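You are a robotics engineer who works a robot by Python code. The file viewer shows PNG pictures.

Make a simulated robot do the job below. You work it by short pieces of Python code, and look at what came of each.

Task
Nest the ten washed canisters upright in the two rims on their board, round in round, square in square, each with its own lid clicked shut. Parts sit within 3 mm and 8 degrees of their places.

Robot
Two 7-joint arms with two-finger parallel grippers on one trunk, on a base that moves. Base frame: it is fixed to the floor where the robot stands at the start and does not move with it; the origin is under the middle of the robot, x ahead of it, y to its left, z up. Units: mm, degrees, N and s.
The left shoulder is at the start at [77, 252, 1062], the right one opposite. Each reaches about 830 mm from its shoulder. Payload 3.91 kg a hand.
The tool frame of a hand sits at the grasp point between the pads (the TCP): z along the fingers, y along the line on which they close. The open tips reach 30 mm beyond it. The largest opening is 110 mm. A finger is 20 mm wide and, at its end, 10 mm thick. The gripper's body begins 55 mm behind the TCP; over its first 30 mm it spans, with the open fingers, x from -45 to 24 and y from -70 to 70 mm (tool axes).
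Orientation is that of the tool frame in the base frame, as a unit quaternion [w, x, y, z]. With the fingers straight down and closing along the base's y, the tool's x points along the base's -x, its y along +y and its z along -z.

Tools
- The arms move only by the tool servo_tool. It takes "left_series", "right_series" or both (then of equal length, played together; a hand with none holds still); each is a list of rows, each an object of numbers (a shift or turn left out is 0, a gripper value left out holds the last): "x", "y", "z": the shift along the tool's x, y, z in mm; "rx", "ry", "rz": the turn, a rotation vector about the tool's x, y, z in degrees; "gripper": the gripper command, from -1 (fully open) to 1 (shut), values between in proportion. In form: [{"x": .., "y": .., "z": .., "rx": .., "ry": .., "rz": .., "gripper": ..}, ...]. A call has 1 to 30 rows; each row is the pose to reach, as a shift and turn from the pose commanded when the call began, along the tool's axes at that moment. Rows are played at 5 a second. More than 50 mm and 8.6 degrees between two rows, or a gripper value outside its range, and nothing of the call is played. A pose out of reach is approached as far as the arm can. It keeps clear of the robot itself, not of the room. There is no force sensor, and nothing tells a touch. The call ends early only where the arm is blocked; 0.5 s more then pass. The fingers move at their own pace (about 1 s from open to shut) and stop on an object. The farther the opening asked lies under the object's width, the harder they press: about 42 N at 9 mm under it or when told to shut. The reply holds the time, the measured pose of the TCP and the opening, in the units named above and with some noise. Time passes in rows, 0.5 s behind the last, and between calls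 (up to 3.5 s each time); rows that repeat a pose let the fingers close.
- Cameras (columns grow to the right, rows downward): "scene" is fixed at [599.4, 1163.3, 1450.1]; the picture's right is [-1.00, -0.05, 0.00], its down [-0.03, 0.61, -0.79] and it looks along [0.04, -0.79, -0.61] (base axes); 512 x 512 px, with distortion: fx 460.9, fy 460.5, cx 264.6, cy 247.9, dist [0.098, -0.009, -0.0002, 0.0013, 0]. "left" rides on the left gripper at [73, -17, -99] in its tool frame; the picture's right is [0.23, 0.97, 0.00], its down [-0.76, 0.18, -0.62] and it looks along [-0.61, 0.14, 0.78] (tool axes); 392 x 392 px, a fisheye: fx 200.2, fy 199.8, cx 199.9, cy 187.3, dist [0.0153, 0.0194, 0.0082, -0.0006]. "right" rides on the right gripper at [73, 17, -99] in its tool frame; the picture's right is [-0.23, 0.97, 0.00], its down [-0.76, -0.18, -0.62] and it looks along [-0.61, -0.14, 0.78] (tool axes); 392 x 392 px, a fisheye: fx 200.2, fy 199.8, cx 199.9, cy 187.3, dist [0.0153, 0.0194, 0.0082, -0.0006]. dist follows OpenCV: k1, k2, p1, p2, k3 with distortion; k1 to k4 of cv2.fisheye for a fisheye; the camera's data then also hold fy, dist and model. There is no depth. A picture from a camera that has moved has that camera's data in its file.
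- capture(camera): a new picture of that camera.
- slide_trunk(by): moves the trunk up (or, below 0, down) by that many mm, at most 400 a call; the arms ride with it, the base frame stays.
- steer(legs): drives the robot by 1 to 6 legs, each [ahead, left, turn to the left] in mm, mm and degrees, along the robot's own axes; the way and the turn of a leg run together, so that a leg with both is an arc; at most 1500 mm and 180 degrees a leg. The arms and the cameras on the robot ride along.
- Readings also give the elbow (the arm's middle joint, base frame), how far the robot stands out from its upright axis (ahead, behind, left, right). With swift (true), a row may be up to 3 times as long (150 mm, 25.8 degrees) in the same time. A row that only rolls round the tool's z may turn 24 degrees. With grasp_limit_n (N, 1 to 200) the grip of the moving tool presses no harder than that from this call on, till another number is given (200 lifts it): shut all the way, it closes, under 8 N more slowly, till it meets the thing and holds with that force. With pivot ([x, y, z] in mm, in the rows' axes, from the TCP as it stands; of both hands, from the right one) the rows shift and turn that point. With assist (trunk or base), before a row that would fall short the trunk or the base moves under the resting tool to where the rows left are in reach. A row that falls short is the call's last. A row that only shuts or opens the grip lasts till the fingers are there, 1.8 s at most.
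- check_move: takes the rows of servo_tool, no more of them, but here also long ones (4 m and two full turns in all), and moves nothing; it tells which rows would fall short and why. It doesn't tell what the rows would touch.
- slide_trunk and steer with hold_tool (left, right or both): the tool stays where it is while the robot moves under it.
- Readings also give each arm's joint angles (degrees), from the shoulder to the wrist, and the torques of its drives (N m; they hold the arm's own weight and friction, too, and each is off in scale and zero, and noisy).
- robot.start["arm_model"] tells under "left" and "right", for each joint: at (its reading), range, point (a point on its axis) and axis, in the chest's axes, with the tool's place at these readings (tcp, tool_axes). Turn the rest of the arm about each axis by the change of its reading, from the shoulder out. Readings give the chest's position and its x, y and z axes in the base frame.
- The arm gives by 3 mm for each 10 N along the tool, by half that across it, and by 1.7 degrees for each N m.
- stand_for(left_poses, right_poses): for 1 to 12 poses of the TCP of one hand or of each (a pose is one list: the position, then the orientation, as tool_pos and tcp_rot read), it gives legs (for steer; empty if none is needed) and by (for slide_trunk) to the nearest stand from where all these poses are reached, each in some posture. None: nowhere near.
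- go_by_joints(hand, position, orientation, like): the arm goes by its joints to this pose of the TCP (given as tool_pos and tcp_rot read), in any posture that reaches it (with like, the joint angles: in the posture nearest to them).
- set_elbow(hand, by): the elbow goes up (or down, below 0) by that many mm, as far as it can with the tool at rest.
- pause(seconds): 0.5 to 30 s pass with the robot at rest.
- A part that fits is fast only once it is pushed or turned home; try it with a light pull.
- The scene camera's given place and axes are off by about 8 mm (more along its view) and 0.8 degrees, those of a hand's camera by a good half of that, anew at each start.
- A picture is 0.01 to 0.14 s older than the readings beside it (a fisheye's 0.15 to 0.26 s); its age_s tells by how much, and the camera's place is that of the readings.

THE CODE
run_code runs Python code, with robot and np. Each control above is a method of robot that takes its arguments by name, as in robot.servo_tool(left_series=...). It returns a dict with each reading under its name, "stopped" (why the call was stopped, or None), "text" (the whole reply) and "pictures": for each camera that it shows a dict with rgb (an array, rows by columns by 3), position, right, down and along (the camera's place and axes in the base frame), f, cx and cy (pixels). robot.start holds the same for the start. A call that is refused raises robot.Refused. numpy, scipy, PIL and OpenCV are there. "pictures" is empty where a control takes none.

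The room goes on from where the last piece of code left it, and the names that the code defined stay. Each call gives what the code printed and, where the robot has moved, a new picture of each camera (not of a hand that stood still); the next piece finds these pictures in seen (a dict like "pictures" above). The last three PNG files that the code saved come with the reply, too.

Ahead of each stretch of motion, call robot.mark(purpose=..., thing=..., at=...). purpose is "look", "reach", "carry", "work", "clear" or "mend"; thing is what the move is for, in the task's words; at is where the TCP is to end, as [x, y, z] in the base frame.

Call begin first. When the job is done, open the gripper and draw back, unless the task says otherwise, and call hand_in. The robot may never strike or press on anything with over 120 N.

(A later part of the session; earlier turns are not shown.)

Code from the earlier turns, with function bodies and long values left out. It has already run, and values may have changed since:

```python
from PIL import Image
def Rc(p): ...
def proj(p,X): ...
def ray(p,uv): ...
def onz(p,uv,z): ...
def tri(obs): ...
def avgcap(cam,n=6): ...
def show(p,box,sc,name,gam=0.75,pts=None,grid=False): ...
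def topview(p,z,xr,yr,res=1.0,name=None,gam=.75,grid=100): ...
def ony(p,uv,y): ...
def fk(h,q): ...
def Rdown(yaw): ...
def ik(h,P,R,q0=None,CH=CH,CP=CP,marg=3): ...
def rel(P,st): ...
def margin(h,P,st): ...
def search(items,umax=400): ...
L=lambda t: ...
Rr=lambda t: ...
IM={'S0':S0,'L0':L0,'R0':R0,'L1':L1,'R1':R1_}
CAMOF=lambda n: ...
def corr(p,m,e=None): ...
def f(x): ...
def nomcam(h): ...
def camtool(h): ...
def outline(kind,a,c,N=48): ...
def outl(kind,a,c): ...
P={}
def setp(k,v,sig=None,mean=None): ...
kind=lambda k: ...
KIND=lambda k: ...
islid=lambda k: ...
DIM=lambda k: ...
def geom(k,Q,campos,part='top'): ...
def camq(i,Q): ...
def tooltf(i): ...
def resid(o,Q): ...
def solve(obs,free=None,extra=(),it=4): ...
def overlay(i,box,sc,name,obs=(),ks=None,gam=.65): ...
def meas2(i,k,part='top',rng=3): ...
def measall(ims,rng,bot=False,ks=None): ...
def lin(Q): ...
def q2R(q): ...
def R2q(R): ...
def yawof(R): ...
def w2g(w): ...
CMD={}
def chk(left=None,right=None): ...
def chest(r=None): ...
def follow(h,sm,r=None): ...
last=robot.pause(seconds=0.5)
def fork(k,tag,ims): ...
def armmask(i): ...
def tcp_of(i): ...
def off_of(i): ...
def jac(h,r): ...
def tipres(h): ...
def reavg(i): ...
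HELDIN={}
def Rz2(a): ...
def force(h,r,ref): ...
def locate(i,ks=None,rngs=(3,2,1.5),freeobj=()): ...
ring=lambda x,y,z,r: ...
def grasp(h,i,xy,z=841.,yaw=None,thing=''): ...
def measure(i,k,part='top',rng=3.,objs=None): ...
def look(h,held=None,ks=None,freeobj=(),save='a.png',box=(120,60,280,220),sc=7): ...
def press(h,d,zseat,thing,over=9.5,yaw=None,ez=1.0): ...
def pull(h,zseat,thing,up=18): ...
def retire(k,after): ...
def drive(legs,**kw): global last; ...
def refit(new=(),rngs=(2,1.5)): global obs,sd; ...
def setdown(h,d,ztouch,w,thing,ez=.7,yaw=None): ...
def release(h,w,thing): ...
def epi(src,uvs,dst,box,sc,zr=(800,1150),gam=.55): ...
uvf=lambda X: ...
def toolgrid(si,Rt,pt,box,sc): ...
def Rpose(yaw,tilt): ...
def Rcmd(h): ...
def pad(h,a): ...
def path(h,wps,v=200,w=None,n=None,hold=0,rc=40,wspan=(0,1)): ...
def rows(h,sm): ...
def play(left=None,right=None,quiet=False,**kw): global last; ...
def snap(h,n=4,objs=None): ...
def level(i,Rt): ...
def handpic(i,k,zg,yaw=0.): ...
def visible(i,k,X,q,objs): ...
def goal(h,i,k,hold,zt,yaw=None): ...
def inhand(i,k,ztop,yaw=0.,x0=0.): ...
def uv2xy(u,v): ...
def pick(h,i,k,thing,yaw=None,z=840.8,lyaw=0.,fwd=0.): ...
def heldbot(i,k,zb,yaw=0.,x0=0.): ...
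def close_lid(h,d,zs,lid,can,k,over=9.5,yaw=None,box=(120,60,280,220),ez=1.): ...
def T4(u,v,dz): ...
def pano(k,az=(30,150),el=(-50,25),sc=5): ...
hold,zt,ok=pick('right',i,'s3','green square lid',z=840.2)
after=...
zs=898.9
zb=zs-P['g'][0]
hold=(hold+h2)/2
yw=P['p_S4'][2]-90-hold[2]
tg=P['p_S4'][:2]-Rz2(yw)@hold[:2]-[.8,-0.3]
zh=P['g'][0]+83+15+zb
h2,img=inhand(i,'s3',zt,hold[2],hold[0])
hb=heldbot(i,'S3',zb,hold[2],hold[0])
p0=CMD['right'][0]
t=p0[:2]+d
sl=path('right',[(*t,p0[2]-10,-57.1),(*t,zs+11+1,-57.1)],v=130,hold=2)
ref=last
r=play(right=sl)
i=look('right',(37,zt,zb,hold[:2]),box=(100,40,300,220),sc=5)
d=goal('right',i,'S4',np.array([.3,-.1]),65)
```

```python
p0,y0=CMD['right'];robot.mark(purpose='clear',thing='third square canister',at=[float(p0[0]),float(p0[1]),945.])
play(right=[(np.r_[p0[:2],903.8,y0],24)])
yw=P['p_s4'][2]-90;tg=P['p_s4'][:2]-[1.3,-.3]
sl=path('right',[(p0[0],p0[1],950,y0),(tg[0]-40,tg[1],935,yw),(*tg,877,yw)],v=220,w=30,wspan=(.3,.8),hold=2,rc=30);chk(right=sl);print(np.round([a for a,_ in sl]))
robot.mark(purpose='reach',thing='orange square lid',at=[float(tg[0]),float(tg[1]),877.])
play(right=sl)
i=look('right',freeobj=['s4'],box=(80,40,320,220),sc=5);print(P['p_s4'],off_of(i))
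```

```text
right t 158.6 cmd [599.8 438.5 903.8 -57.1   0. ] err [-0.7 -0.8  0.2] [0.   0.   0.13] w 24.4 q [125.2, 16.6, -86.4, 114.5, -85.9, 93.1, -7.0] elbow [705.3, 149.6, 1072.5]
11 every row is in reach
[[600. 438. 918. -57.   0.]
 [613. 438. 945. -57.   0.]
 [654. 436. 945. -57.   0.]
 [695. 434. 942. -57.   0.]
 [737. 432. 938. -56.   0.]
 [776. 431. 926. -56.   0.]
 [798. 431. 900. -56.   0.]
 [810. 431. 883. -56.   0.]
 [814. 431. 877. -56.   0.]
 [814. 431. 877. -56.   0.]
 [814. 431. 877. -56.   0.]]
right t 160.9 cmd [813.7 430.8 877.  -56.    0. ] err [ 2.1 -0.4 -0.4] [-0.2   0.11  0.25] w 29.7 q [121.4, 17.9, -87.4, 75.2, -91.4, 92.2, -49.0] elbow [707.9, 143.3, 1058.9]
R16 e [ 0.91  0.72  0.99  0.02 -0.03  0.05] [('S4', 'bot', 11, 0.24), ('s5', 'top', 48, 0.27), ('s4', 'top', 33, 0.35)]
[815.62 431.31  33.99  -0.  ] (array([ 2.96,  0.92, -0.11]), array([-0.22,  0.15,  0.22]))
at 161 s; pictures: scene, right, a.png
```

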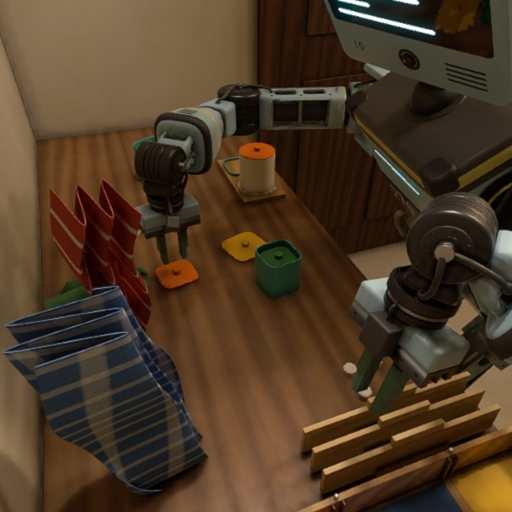

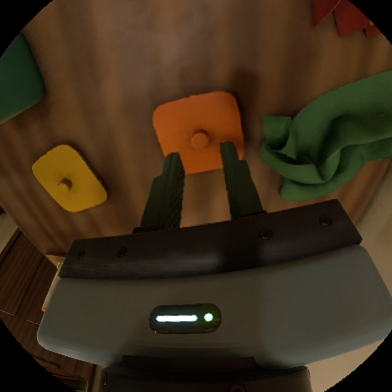

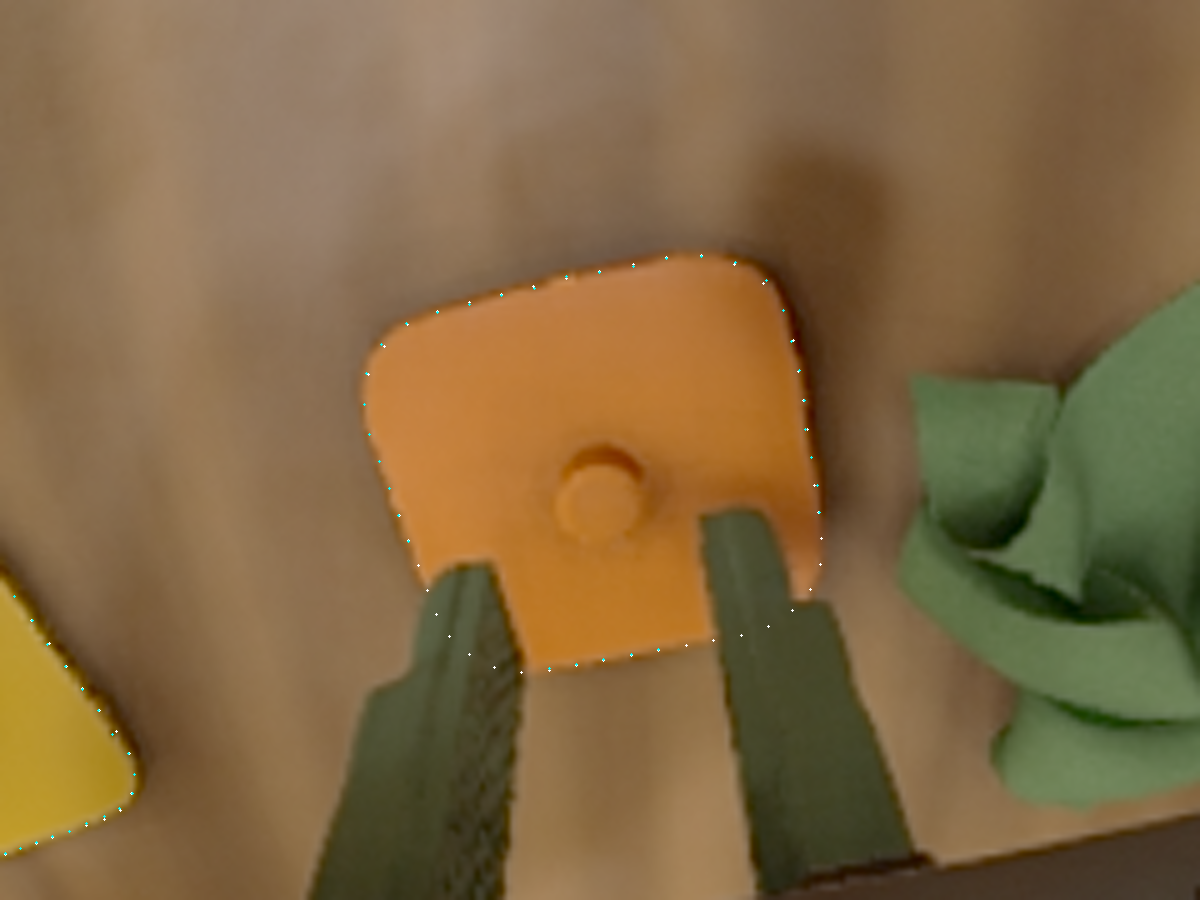

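```python
refit(['R10','R14',i]);print(P['p_s4'],P['p_S4'],P['p_S5'],off_of(i))
hold,zt,ok=pick('right',i,'s4','orange square lid',z=840.2);print(hold,zt,ok)
```

```text
refit 34 0.232 [ 1.12  3.89  0.75 -0.35 -0.43  0.17] [-1.07  0.27 -2.66  0.13  0.09 -0.13] [799.31 807.08   0.78   2.28]
[814.96 430.55  33.9    0.  ] [601.53 437.97  32.95  -0.  ] [956.4   17.98  53.29  -0.  ] (array([ 2.4 ,  0.04, -0.65]), array([-0.22,  0.12,  0.18]))
right t 162.3 cmd [812.6 430.5 840.9 -56.    0. ] err [ 0.6 -1.3 -2.5] [-0.15  0.21  0.1 ] w 14.4 q [118.2, 18.0, -88.9, 75.5, -93.7, 89.1, -48.6] elbow [706.2, 141.5, 1037.6]
F [ 0.39 -1.09  0.97]
lid top below TCP 31.787135448267577
in hand R17 [ 0.62 -0.08 -0.15] [0.21 0.14 0.47] size [38.72 17.82] 30 0.36
[ 0.62 -0.08 -0.15] 31.787135448267577 True
at 162 s; pictures: scene, right, b.png
```

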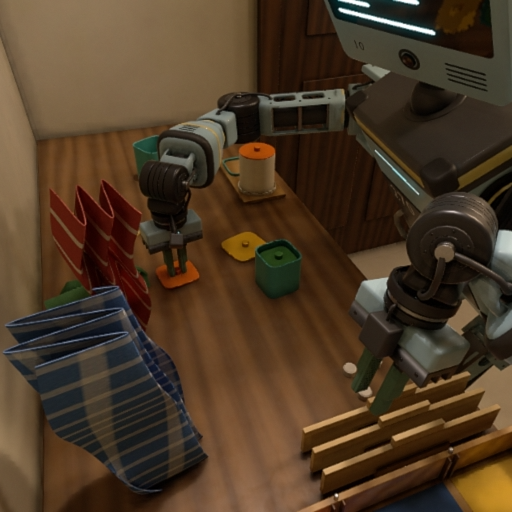

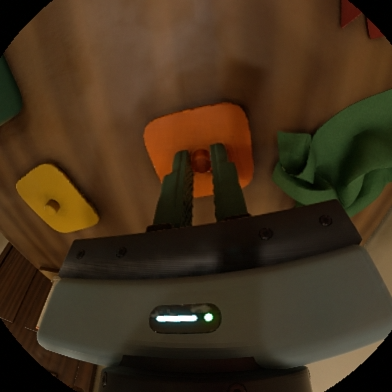

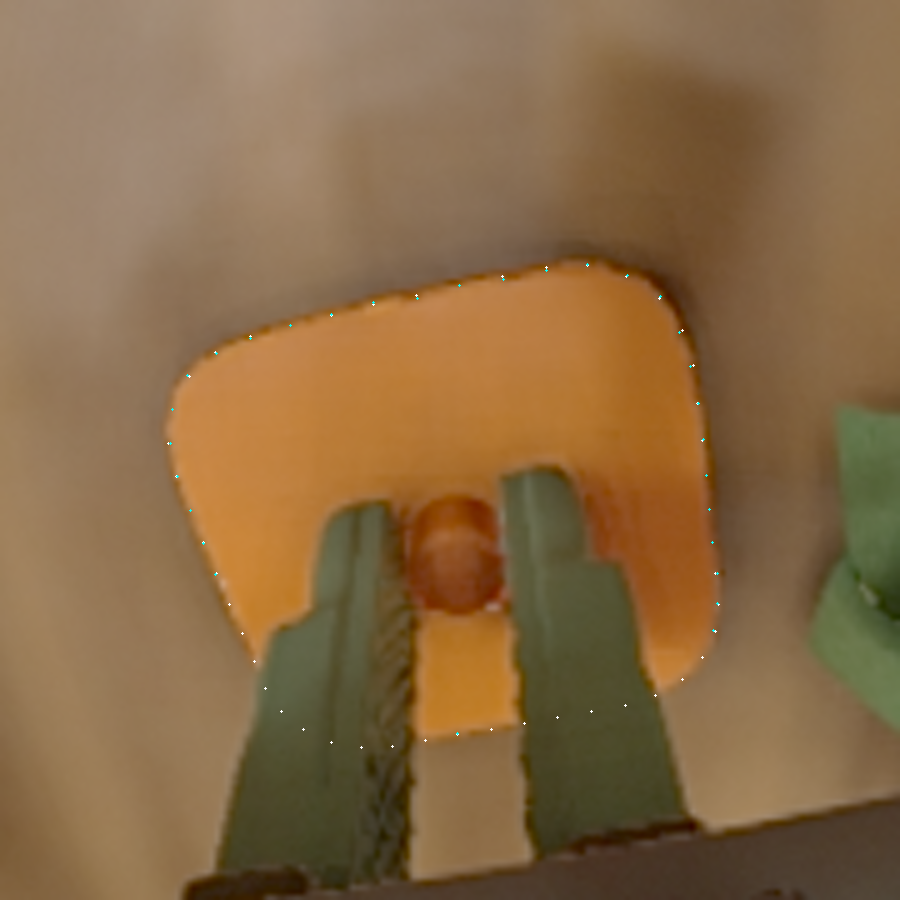

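```python
zs=P['g'][0]+P['d_S4'][2]+2.4+zt;yw=P['p_S4'][2]-90-hold[2];print(zs,yw,P['d_S4'])
p0=CMD['right'][0];tg=P['p_S4'][:2]-Rz2(yw)@hold[:2]-[.7,-0.1]
sl=path('right',[(p0[0]-15,p0[1],950,-56.3),(*(tg+[10,0]),952,yw),(*tg,zs+13.5+1,yw)],v=220,hold=2);chk(right=sl);print(np.round([a for a,_ in sl]))
robot.mark(purpose='carry',thing='orange square lid',at=[float(tg[0]),float(tg[1]),float(zs+13.5)])
play(right=sl)
i=look('right',(45,zt,zt+8,hold[:2]),box=(100,40,300,220),sc=5);d=goal('right',i,'S4',hold,zt)
h2,img=inhand(i,'s4',zt,hold[2],hold[0]);Image.fromarray(img).save('b.png')
```

```text
916.5462897802527 -56.90532889127125 [37.46 17.84 83.05]
12 every row is in reach
[[811. 431. 854. -56.   0.]
 [807. 431. 885. -56.   0.]
 [799. 431. 924. -56.   0.]
 [771. 432. 949. -56.   0.]
 [731. 433. 951. -57.   0.]
 [691. 435. 951. -57.   0.]
 [651. 437. 952. -57.   0.]
 [618. 438. 950. -57.   0.]
 [604. 439. 937. -57.   0.]
 [601. 439. 931. -57.   0.]
 [601. 439. 931. -57.   0.]
 [601. 439. 931. -57.   0.]]
right t 164.8 cmd [600.6 438.6 931.  -56.9   0. ] err [ 1.5 -0.7 -0.5] [ 0.01  0.26 -0.17] w 14.4 q [126.3, 16.5, -84.0, 113.5, -83.3, 95.0, -7.7] elbow [705.4, 150.1, 1089.8]
R18 e [ 0.03 -0.61  0.05  0.02  0.01  0.  ] [('S4', 'bot', 11, 0.27)]
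tcp [601.93 437.55 930.39] off (array([ 1.38, -1.09, -0.65]), array([-0.15,  0.22, -0.12])) needed shift [-0.55  1.07]
in hand R18 [ 0.04 -0.08 -0.41] [0.21 0.15 0.51] size [38.7  18.83] 29 0.39
at 165 s; pictures: scene, right, a.png, b.png
```

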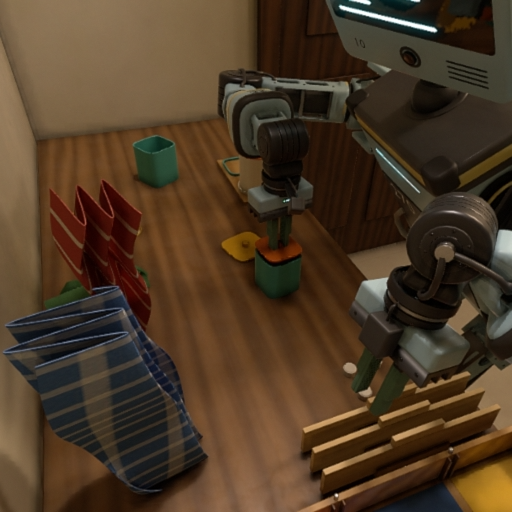

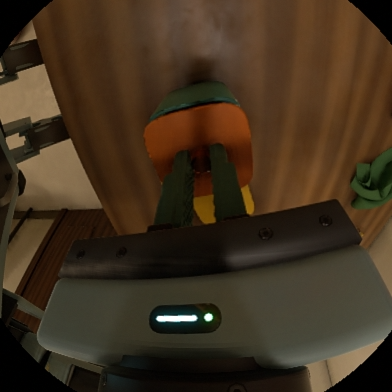

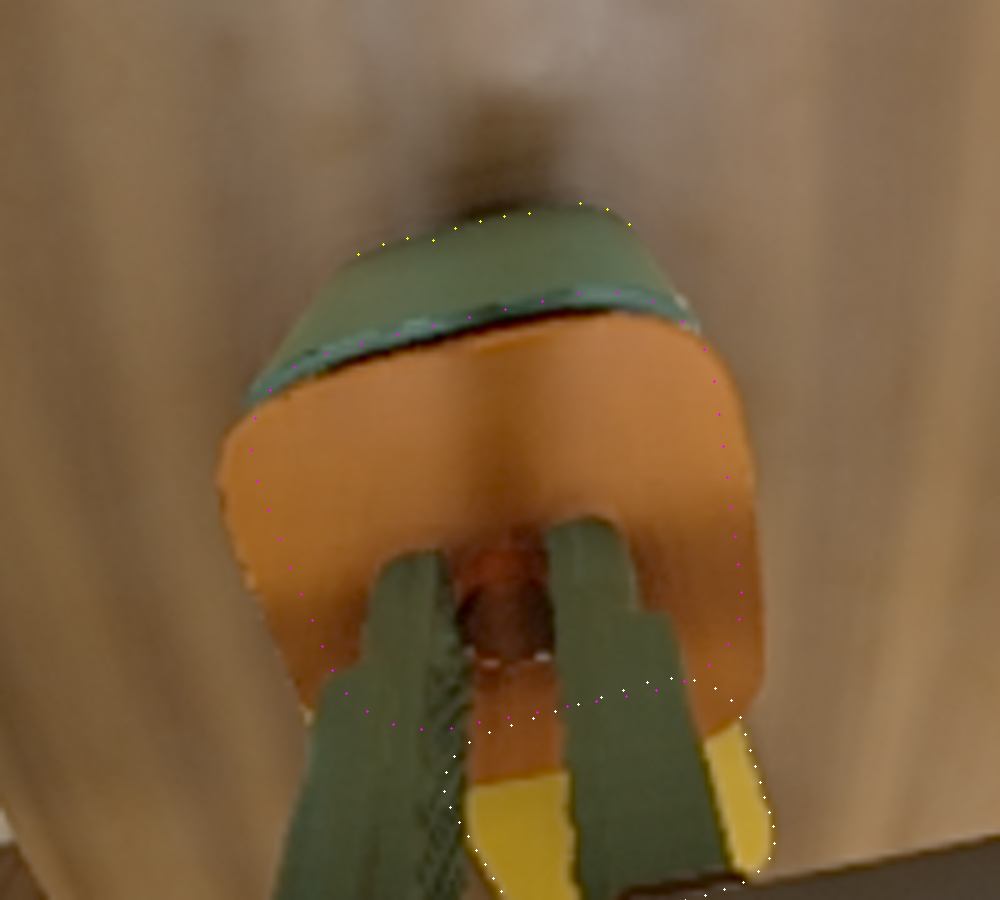

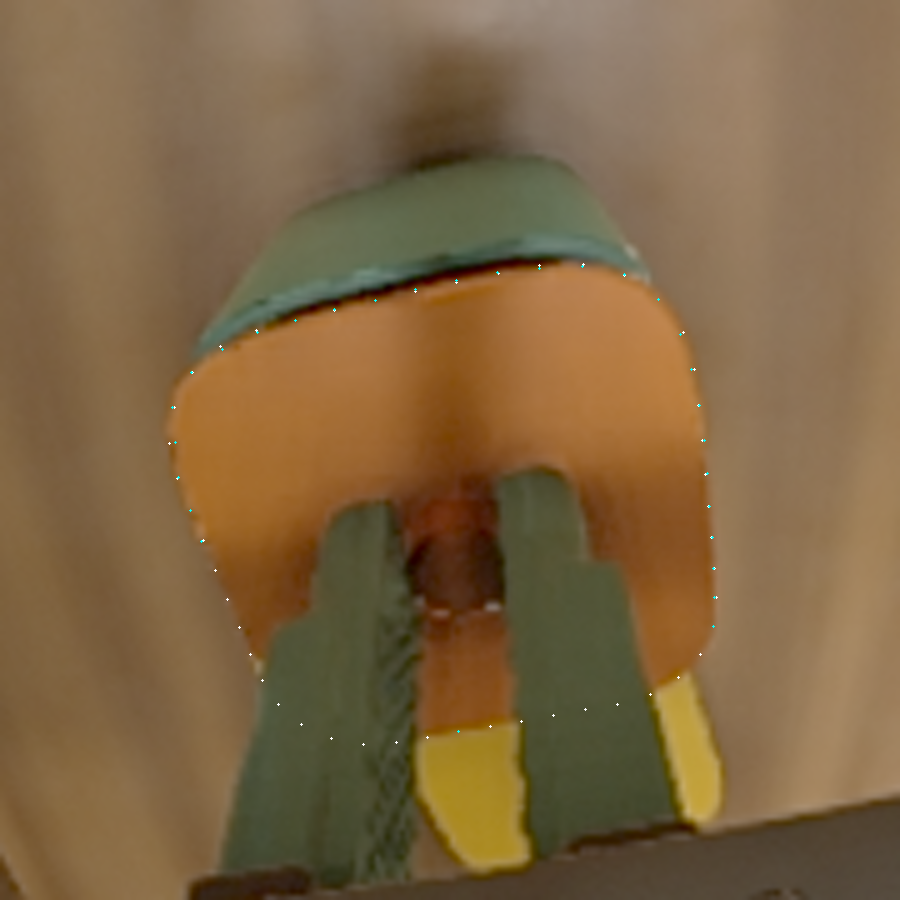

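```python
hold=(hold+h2)/2
HELDIN[i]=(36.5,zt,zt+3,hold[:2]);o,s_=locate(i);print(P['e_'+i],s_['e_'+i][:3],[(a['k'],a['part'],len(a['idx'])) for a in o])
q=camq(i,P);x=P['p_S4'];dd=P['d_S4'];pts=[]
for da,col in((1.15,(255,0,255)),(-1.15,(255,255,0))):
    p,n=outl(KIND('S4'),dd[0]+da,dd[1]+da);p=p@Rz2(x[2]).T+x[:2];p=np.vstack([p,(p+np.roll(p,1,0))/2]);pts.append((proj(q,np.c_[p,np.full(len(p),P['g'][0]+dd[2])]),col))
show(IM[i],(135,70,265,140),10,'a.png',.5,pts)
d=goal('right',i,'S4',hold,zt)
```

```text
[-0.11 -0.63 -0.34  0.03  0.    0.01] [0.4  0.36 0.89] [('S4', 'top', 13), ('S4', 'bot', 11)]
tcp [601.79 437.52 930.01] off (array([ 1.24, -1.12, -1.04]), array([-0.15,  0.23, -0.11])) needed shift [-0.25  0.85]
at 165 s; pictures: a.png
```

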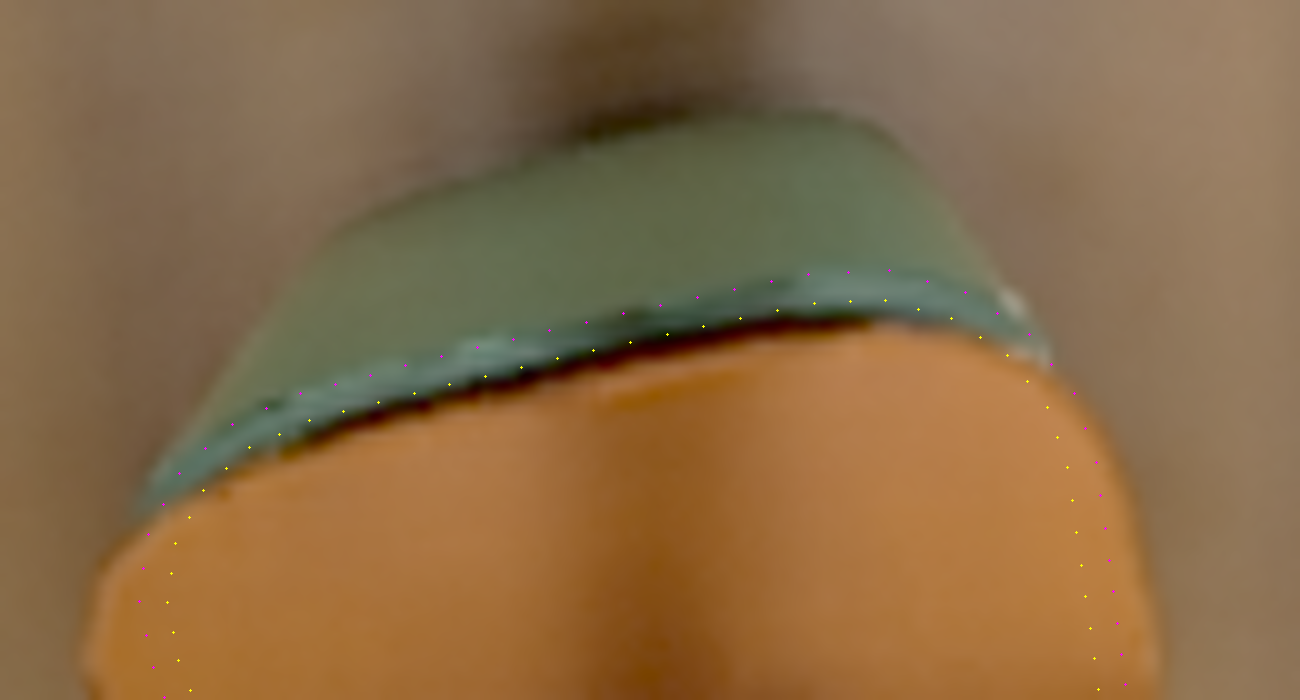

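```python
d=np.array([-.55,.6]);yw=P['p_S4'][2]-90-hold[2]+.1
after=close_lid('right',d,zs,'orange square lid','fourth square canister','S4',over=9.5,yaw=yw,ez=-1.5,box=(110,50,290,220))
```

```text
right t 166.3 cmd [600.  439.2 907.  -56.7   0. ] err [ 0.7 -1.4 10. ] [0.   0.   0.11] w 14.4 q [125.0, 16.5, -85.1, 113.8, -85.3, 94.2, -8.0] elbow [704.2, 149.5, 1080.6]
F [ 0.93 -2.79 24.67] z 917.0 expected 916.5462897802527
right t 167.6 cmd [600.  439.2 934.5 -56.7   0. ] err [ 1.2 -0.1 -0.2] [-0.1   0.05  0.21] w 14.4 q [126.4, 16.4, -83.4, 113.3, -83.0, 95.6, -8.1] elbow [705.7, 150.3, 1088.2]
F [ 2.87 -0.29 -2.55]
at 168 s; pictures: scene, right, a.png, b.png
```

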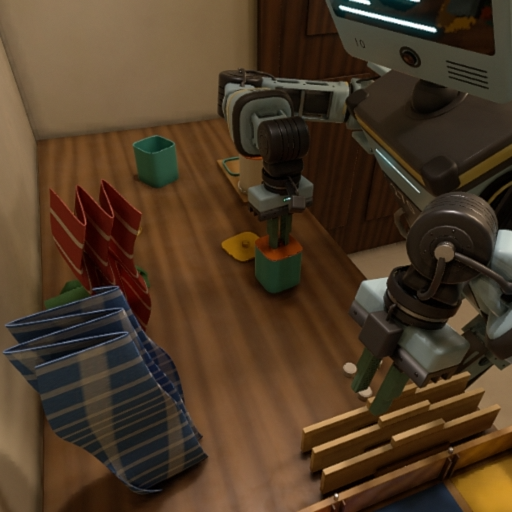

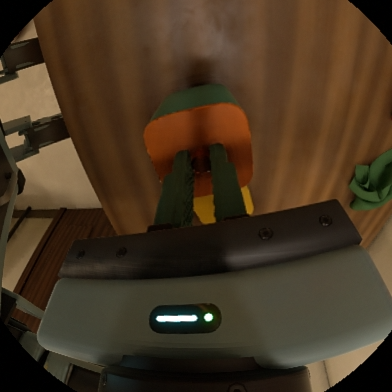

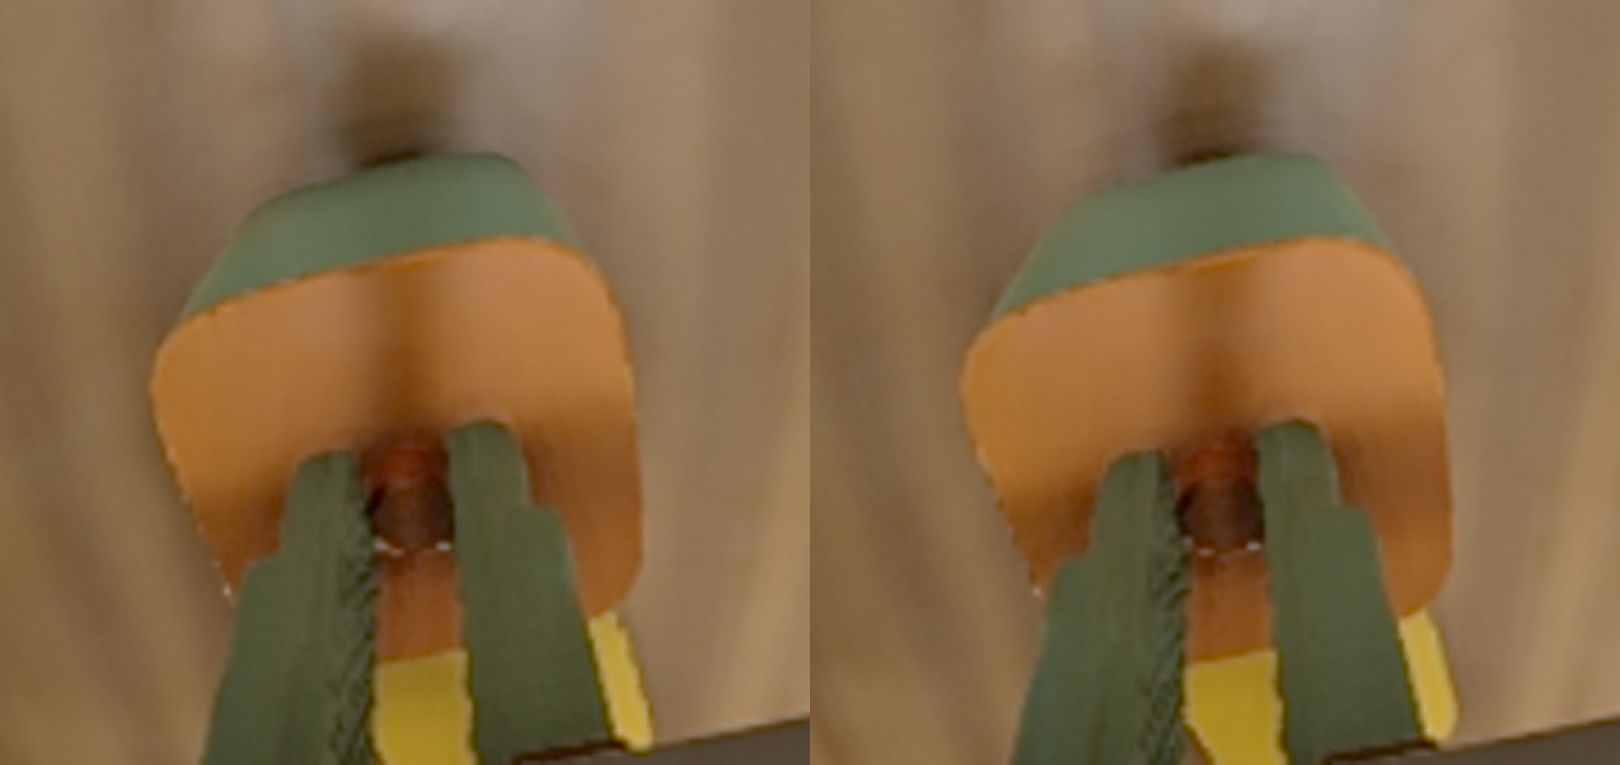

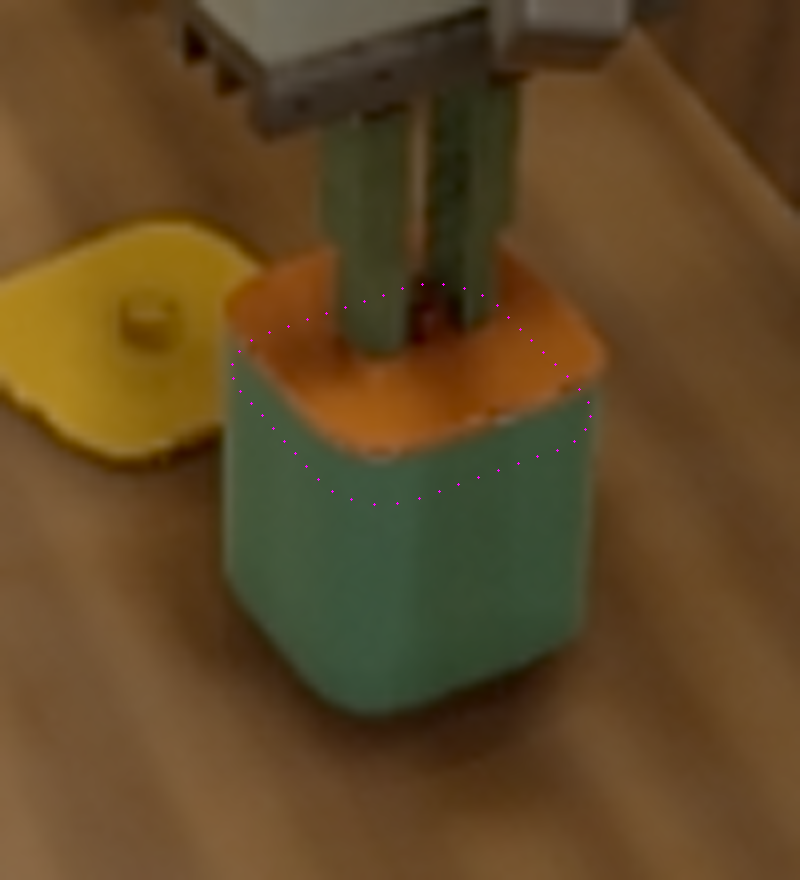

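```python
retire('S4',after);zs=917.0;zb=zs-P['g'][0]
h2,img=inhand(after[1],'s4',zt,hold[2],hold[0]);hb=heldbot(after[1],'S4',zb,hold[2],hold[0]);print(hold,h2,hb)
hold=(hold+h2)/2
yw=P['p_S5'][2]-90-hold[2];p0=CMD['right'][0];tg=P['p_S5'][:2]-Rz2(yw)@hold[:2]-[1.8,-0.5]
zh=P['g'][0]+103+15+zb+1.5
sl=path('right',[(p0[0]+40,p0[1]-47,1000,-54),(tg[0]-90,tg[1]+106,zh+12,-41),(*tg,zh,yw)],v=210,hold=2,rc=60);chk(right=sl);print(np.round([a for a,_ in sl]))
robot.mark(purpose='carry',thing='fourth square canister',at=[float(tg[0]),float(tg[1]),float(zh)])
play(right=sl)
i=look('right',(44,zt,zb,hold[:2]),box=(100,40,300,220),sc=5);d=goal('right',i,'S5',hold,zb)
h2,img=inhand(i,'s4',zt,hold[2],hold[0]);Image.fromarray(img).save('b.png');hb=heldbot(i,'S4',zb,hold[2],hold[0])
```

```text
in hand R20 [ 0.19 -0.19 -0.28] [0.2  0.15 0.5 ] size [38.73 18.55] 30 0.39
held bottom [ 0.28  0.2  -0.33] [0.44 1.19 1.94] 12
[ 0.33 -0.08 -0.28] [ 0.19 -0.19 -0.28] [ 0.28  0.2  -0.33]
19 every row is in reach
[[ 606.  432.  944.  -56.    0.]
 [ 620.  416.  966.  -55.    0.]
 [ 640.  392.  989.  -54.    0.]
 [ 664.  364. 1004.  -53.    0.]
 [ 689.  334. 1011.  -51.    0.]
 [ 714.  304. 1016.  -50.    0.]
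 [ 739.  274. 1021.  -48.    0.]
 [ 764.  244. 1027.  -47.    0.]
 [ 790.  214. 1032.  -45.    0.]
 [ 815.  184. 1038.  -44.    0.]
 [ 840.  154. 1043.  -42.    0.]
 [ 865.  124. 1045.  -41.    0.]
 [ 891.   94. 1045.  -40.    0.]
 [ 916.   64. 1042.  -38.    0.]
 [ 937.   39. 1039.  -37.    0.]
 [ 950.   24. 1037.  -37.    0.]
 [ 954.   19. 1036.  -36.    0.]
 [ 954.   19. 1036.  -36.    0.]
 [ 954.   19. 1036.  -36.    0.]]
right t 171.6 cmd [ 954.5   18.7 1036.5  -36.4    0. ] err [ 1.4 -1.1 -1. ] [ 0.04  0.11 -0.04] w 14.4 q [139.1, 48.5, -89.2, 46.8, -91.0, 107.5, -127.5] elbow [667.5, -35.5, 1131.7]
R21 e [ 1.22  0.27 -0.36  0.03 -0.06 -0.05] [('S5', 'top', 14, 0.37), ('S5', 'bot', 11, 0.2), ('rimS', 'top', 48, 0.34)]
tcp [ 957.34   18.48 1034.49] off (array([ 2.88, -0.26, -2.01]), array([ 0.02,  0.06, -0.05])) needed shift [-0.94 -0.28]
in hand R21 [ 0.15 -0.14 -0.07] [0.19 0.14 0.47] size [38.7  18.43] 30 0.34
held bottom [ 0.1   0.4  -0.61] [0.47 1.18 1.92] 10
at 172 s; pictures: scene, right, a.png, b.png
```

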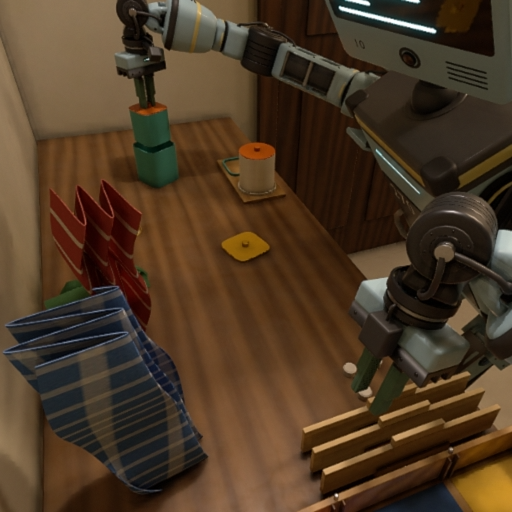

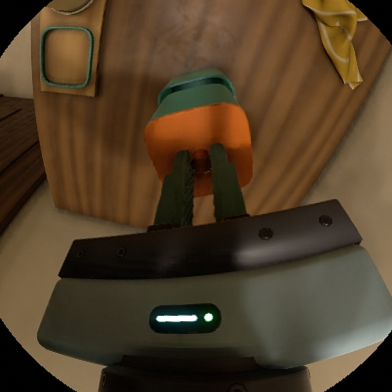

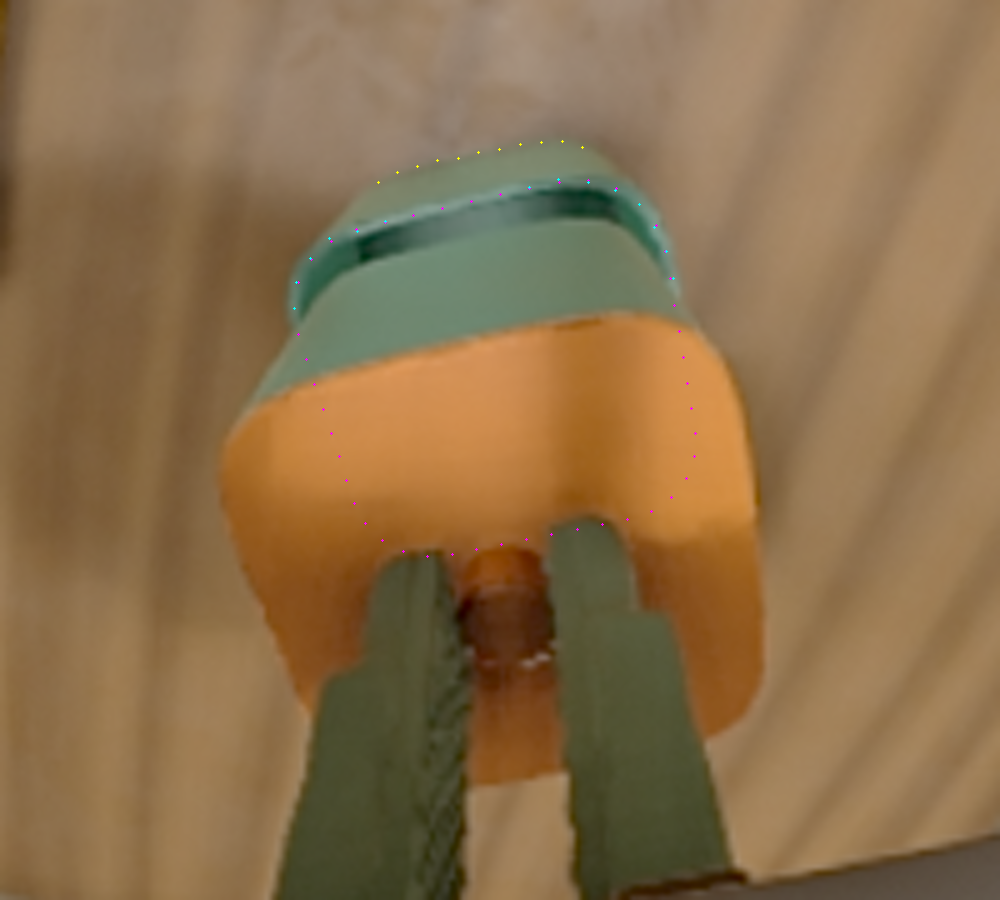

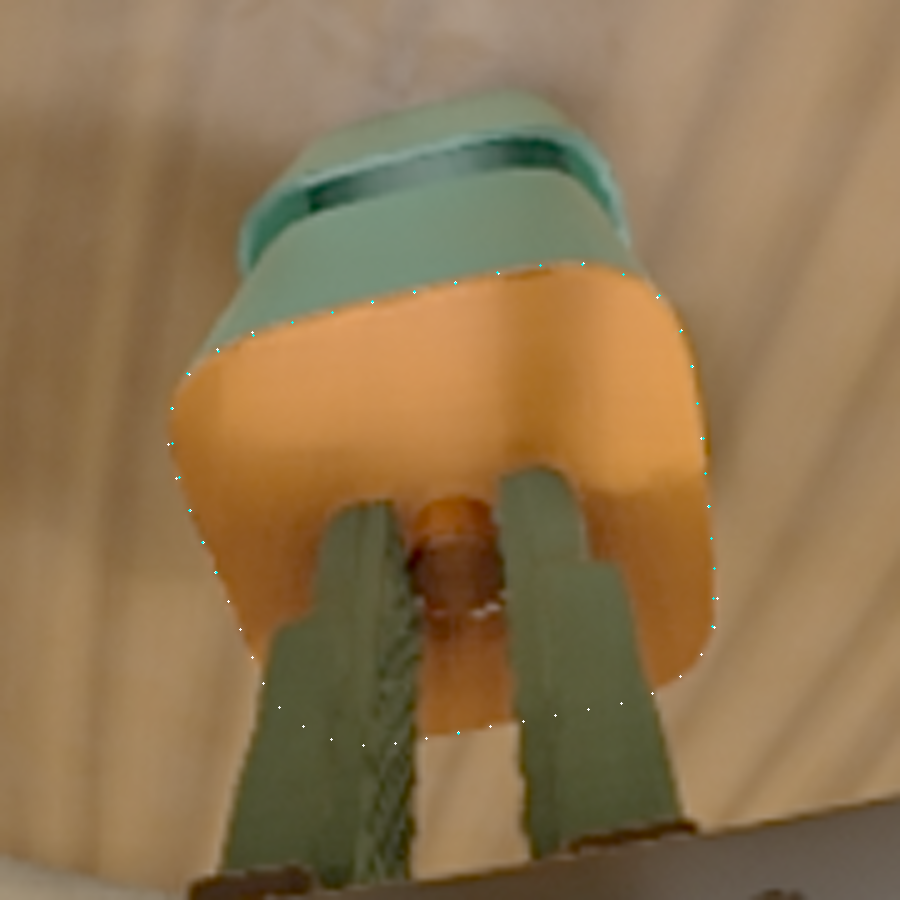

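```python
p0,yw=CMD['right'];t=p0[:2]+d
sl=path('right',[(*t,p0[2]-10,yw),(*t,zs+12+1.5,yw)],v=130,hold=2)
robot.mark(purpose='carry',thing='fourth square canister',at=[float(t[0]),float(t[1]),float(zs+5)])
ref=last;r=play(right=sl);print(force('right',r,ref))
i=look('right',(44,zt,zb,hold[:2]),box=(100,40,300,220),sc=5,freeobj=['S5']);print(P['p_S5']);d=goal('right',i,'S5',hold,75)
```

```text
right t 173.5 cmd [953.5  18.5 930.5 -36.4   0. ] err [-0.3  0.4  0.3] [ 0.04  0.11 -0.04] w 14.4 q [129.6, 54.5, -92.0, 57.7, -88.4, 95.7, -122.5] elbow [657.8, -61.9, 1090.0]
[ 1.99  3.65 -1.99]
R22 e [ 0.35 -0.25 -0.45  0.02 -0.    0.02] [('S5', 'top', 29, 0.48), ('S5', 'bot', 6, 0.18), ('rimS', 'top', 23, 0.31)]
[956.15  17.43  53.05   0.  ]
tcp [954.65  18.71 929.7 ] off (array([ 1.13,  0.25, -0.8 ]), array([-0.03,  0.12, -0.02])) needed shift [ 1.52 -0.97]
at 174 s; pictures: scene, right, a.png
```

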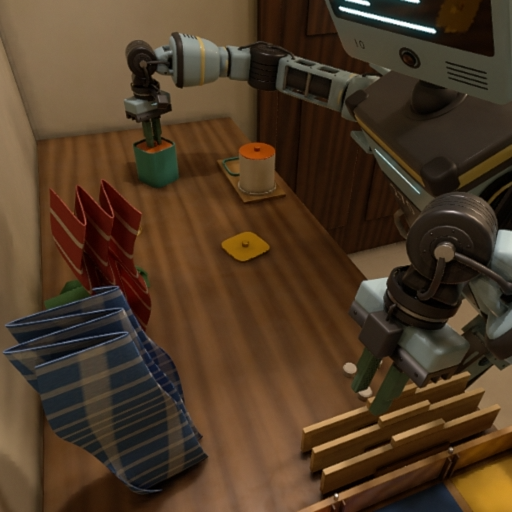

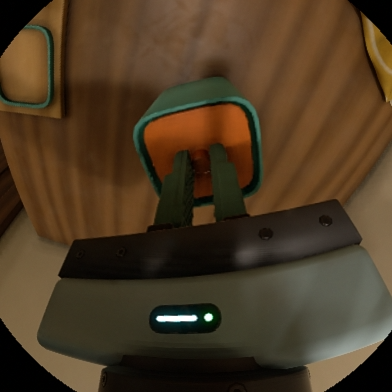

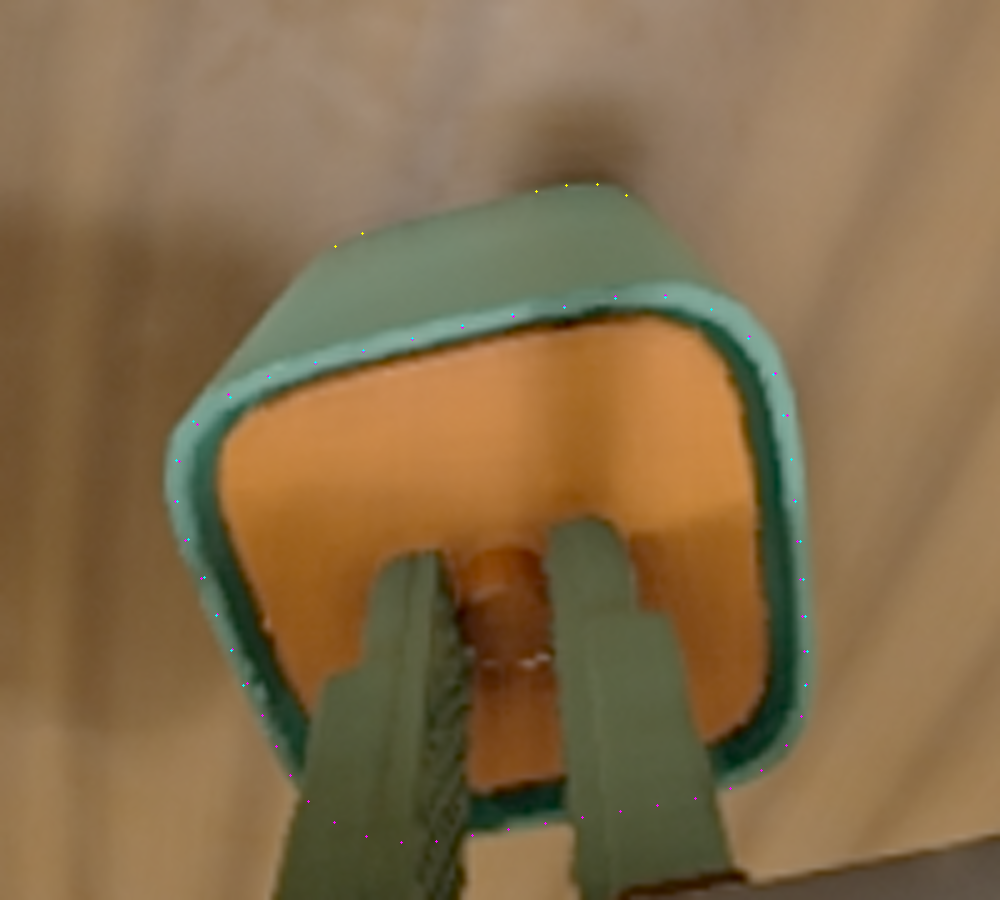

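```python
z,F=setdown('right',d*.75,zs+5,24,'fourth square canister',ez=-.3)
i=look('right',(44,zt,zb,hold[:2]),box=(100,40,300,220),sc=5);d=goal('right',i,'S5',hold,75)
```

```text
right t 174.4 cmd [954.7  17.7 920.8 -36.4   0. ] err [ 1.2 -0.3  0.2] [ 0.11 -0.04 -0.04] w 14.4 q [128.6, 54.5, -92.0, 57.3, -88.6, 94.6, -122.8] elbow [658.9, -64.0, 1086.5]
F [ 1.18 -0.22  3.02] z 921.0 expected 922.0
R23 e [0.66 0.1  1.59 0.04 0.01 0.07] [('S5', 'top', 28, 0.48), ('S5', 'bot', 7, 0.13), ('rimS', 'top', 21, 0.38)]
tcp [956.26  18.04 922.41] off (array([1.59, 0.31, 1.61]), array([-0.03, -0.01,  0.03])) needed shift [-0.25 -0.3 ]
at 174 s; pictures: scene, right, a.png
```

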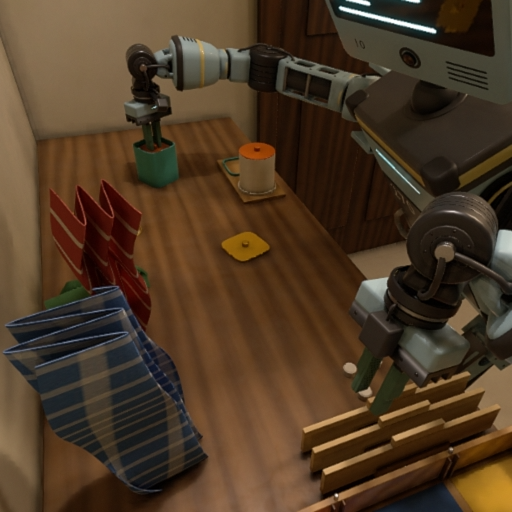

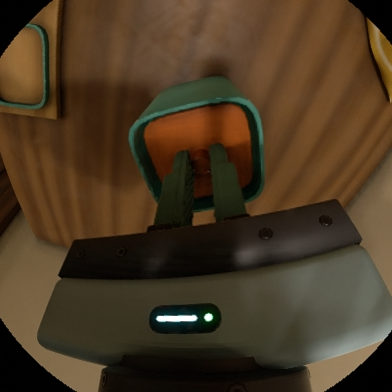

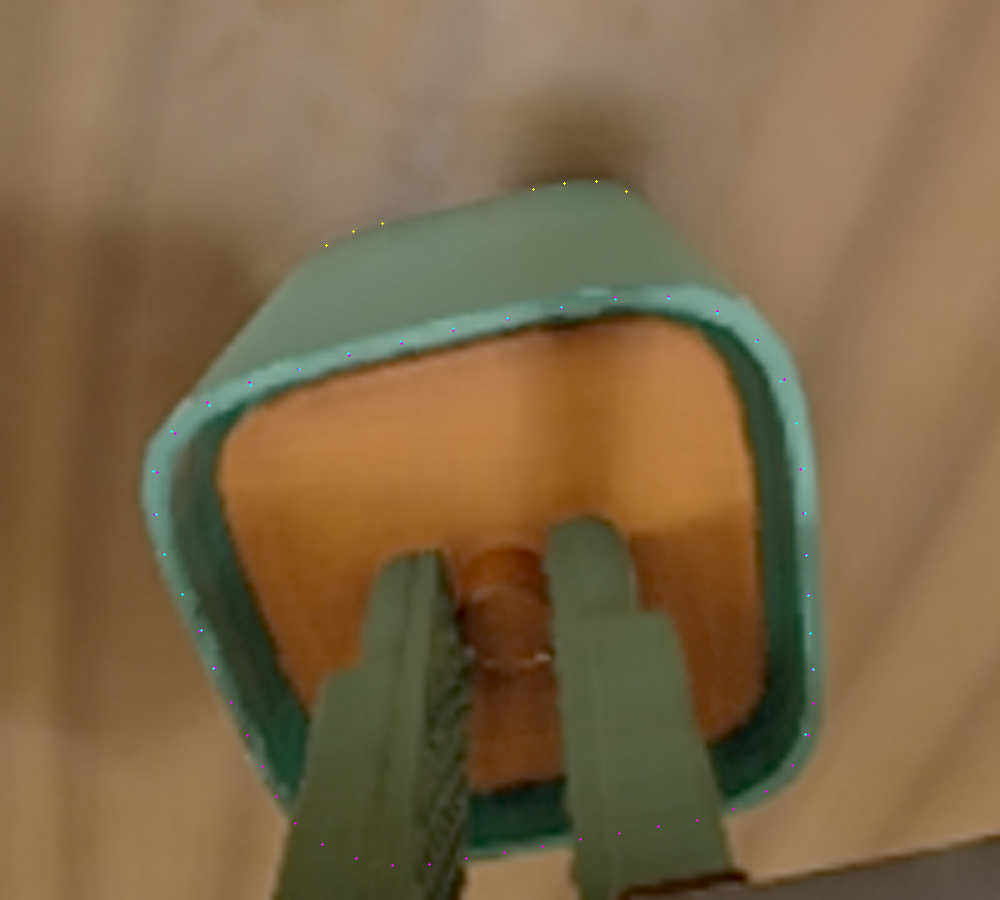

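```python
p0,y0=CMD['right'];robot.mark(purpose='clear',thing='fourth square canister',at=[float(p0[0]),float(p0[1]),965.])
play(right=[(np.r_[p0[:2],921.8,y0],24)])
yw=P['p_s5'][2]-90;tg=P['p_s5'][:2]-[1.3,-.3]
sl=path('right',[(p0[0],p0[1],972,y0),(tg[0]+35,tg[1]-38,945,yw+1),(*tg,878,yw)],v=240,w=30,wspan=(.3,.8),hold=2,rc=30);chk(right=sl);print(np.round([a for a,_ in sl]))
robot.mark(purpose='reach',thing='yellow square lid',at=[float(tg[0]),float(tg[1]),878.])
play(right=sl)
i=look('right',freeobj=['s5'],box=(80,40,320,220),sc=5);print(P['p_s5'],off_of(i))
```

```text
right t 175.1 cmd [954.7  17.7 921.8 -36.4   0. ] err [ 1.3 -0.3 -1.2] [ 0.04  0.11 -0.04] w 24.5 q [128.6, 54.5, -92.0, 57.4, -88.5, 94.6, -122.8] elbow [658.9, -64.0, 1086.5]
15 every row is in reach
[[955.  18. 937. -36.   0.]
 [946.  27. 967. -37.   0.]
 [916.  60. 968. -38.   0.]
 [886.  94. 964. -39.   0.]
 [856. 127. 961. -41.   0.]
 [825. 161. 958. -42.   0.]
 [795. 194. 954. -43.   0.]
 [765. 227. 951. -45.   0.]
 [735. 261. 947. -46.   0.]
 [707. 291. 931. -47.   0.]
 [691. 309. 902. -48.   0.]
 [681. 319. 884. -48.   0.]
 [678. 322. 878. -48.   0.]
 [678. 322. 878. -48.   0.]
 [678. 322. 878. -48.   0.]]
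right t 178.2 cmd [678.4 322.4 878.  -48.1   0. ] err [ 0.5 -1.8  1.4] [-0.06  0.15  0.15] w 29.3 q [125.9, 39.9, -94.0, 120.3, -88.0, 87.3, -34.0] elbow [695.3, 12.6, 1081.7]
R24 e [ 0.    0.    0.03  0.01 -0.   -0.  ] [('s5', 'top', 33, 0.37)]
[679.15 320.39  41.91  -0.  ] (array([ 0.74, -1.26,  0.34]), array([-0.14,  0.17,  0.13]))
at 178 s; pictures: scene, right, a.png
```

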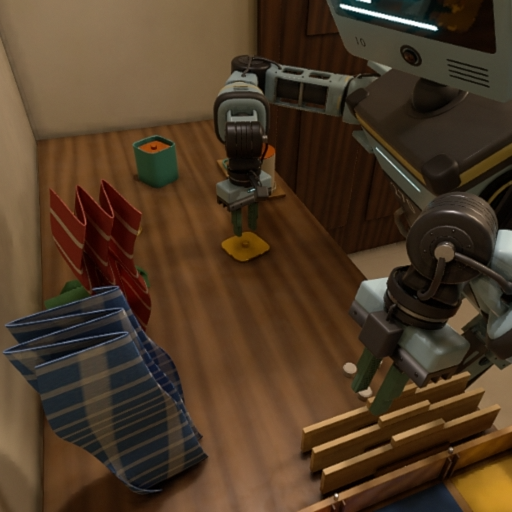

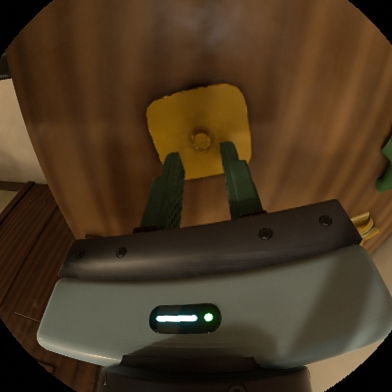

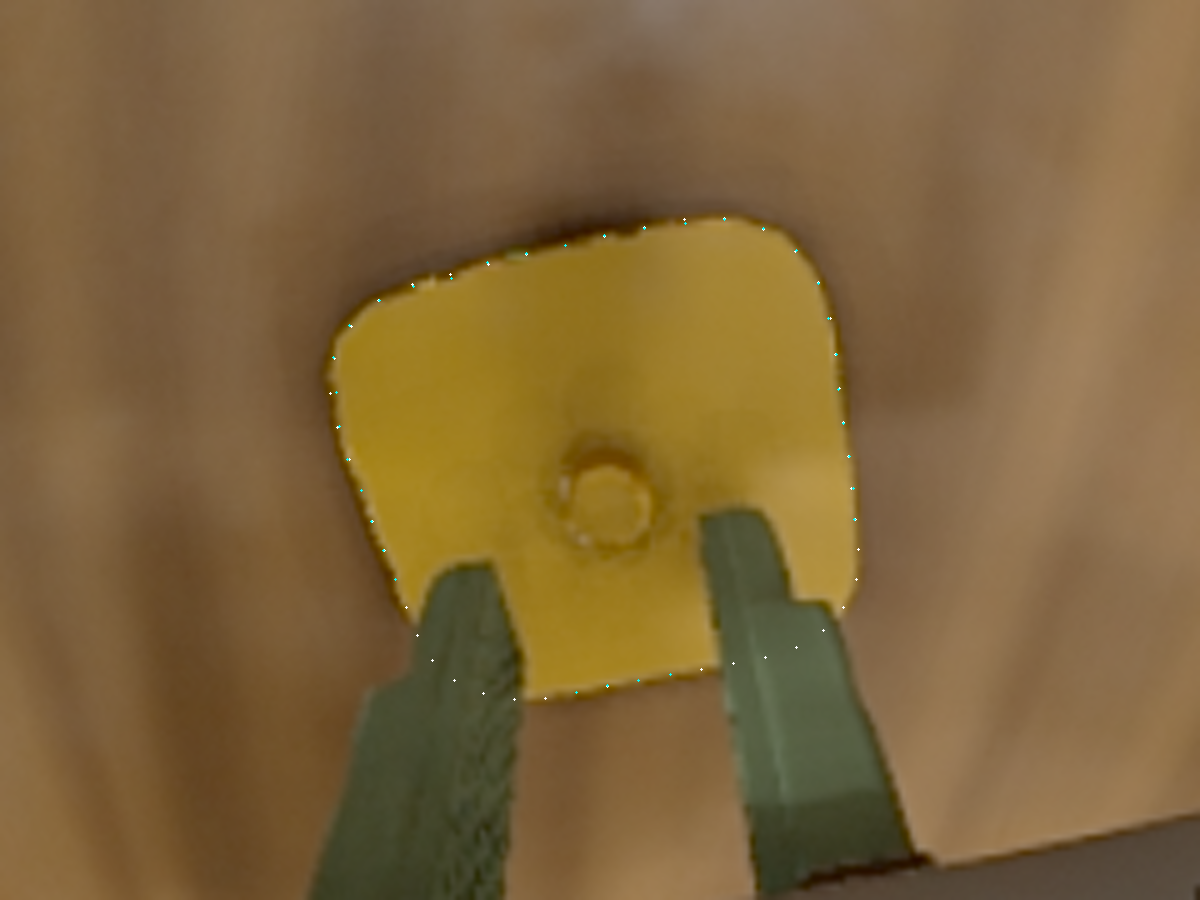

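```python
hold,zt,ok=pick('right',i,'s5','yellow square lid',z=840.3);print(hold,zt,ok,P['d_s5'])
```

```text
right t 179.9 cmd [678.4 321.7 840.  -48.1   0. ] err [ 1.8 -0.1  0. ] [-0.14 -0.31  0.25] w 14.4 q [121.8, 39.7, -96.4, 120.2, -93.7, 84.5, -33.5] elbow [694.1, 16.7, 1061.4]
F [ 1.51  0.96 -0.91]
lid top below TCP 32.01755442420779
in hand R25 [ 0.29 -0.2  -0.55] [0.19 0.13 0.39] size [45.47 21.25] 33 0.41
[ 0.29 -0.2  -0.55] 32.01755442420779 True [45.5  21.75  0.  ]
at 180 s; pictures: scene, right, b.png
```

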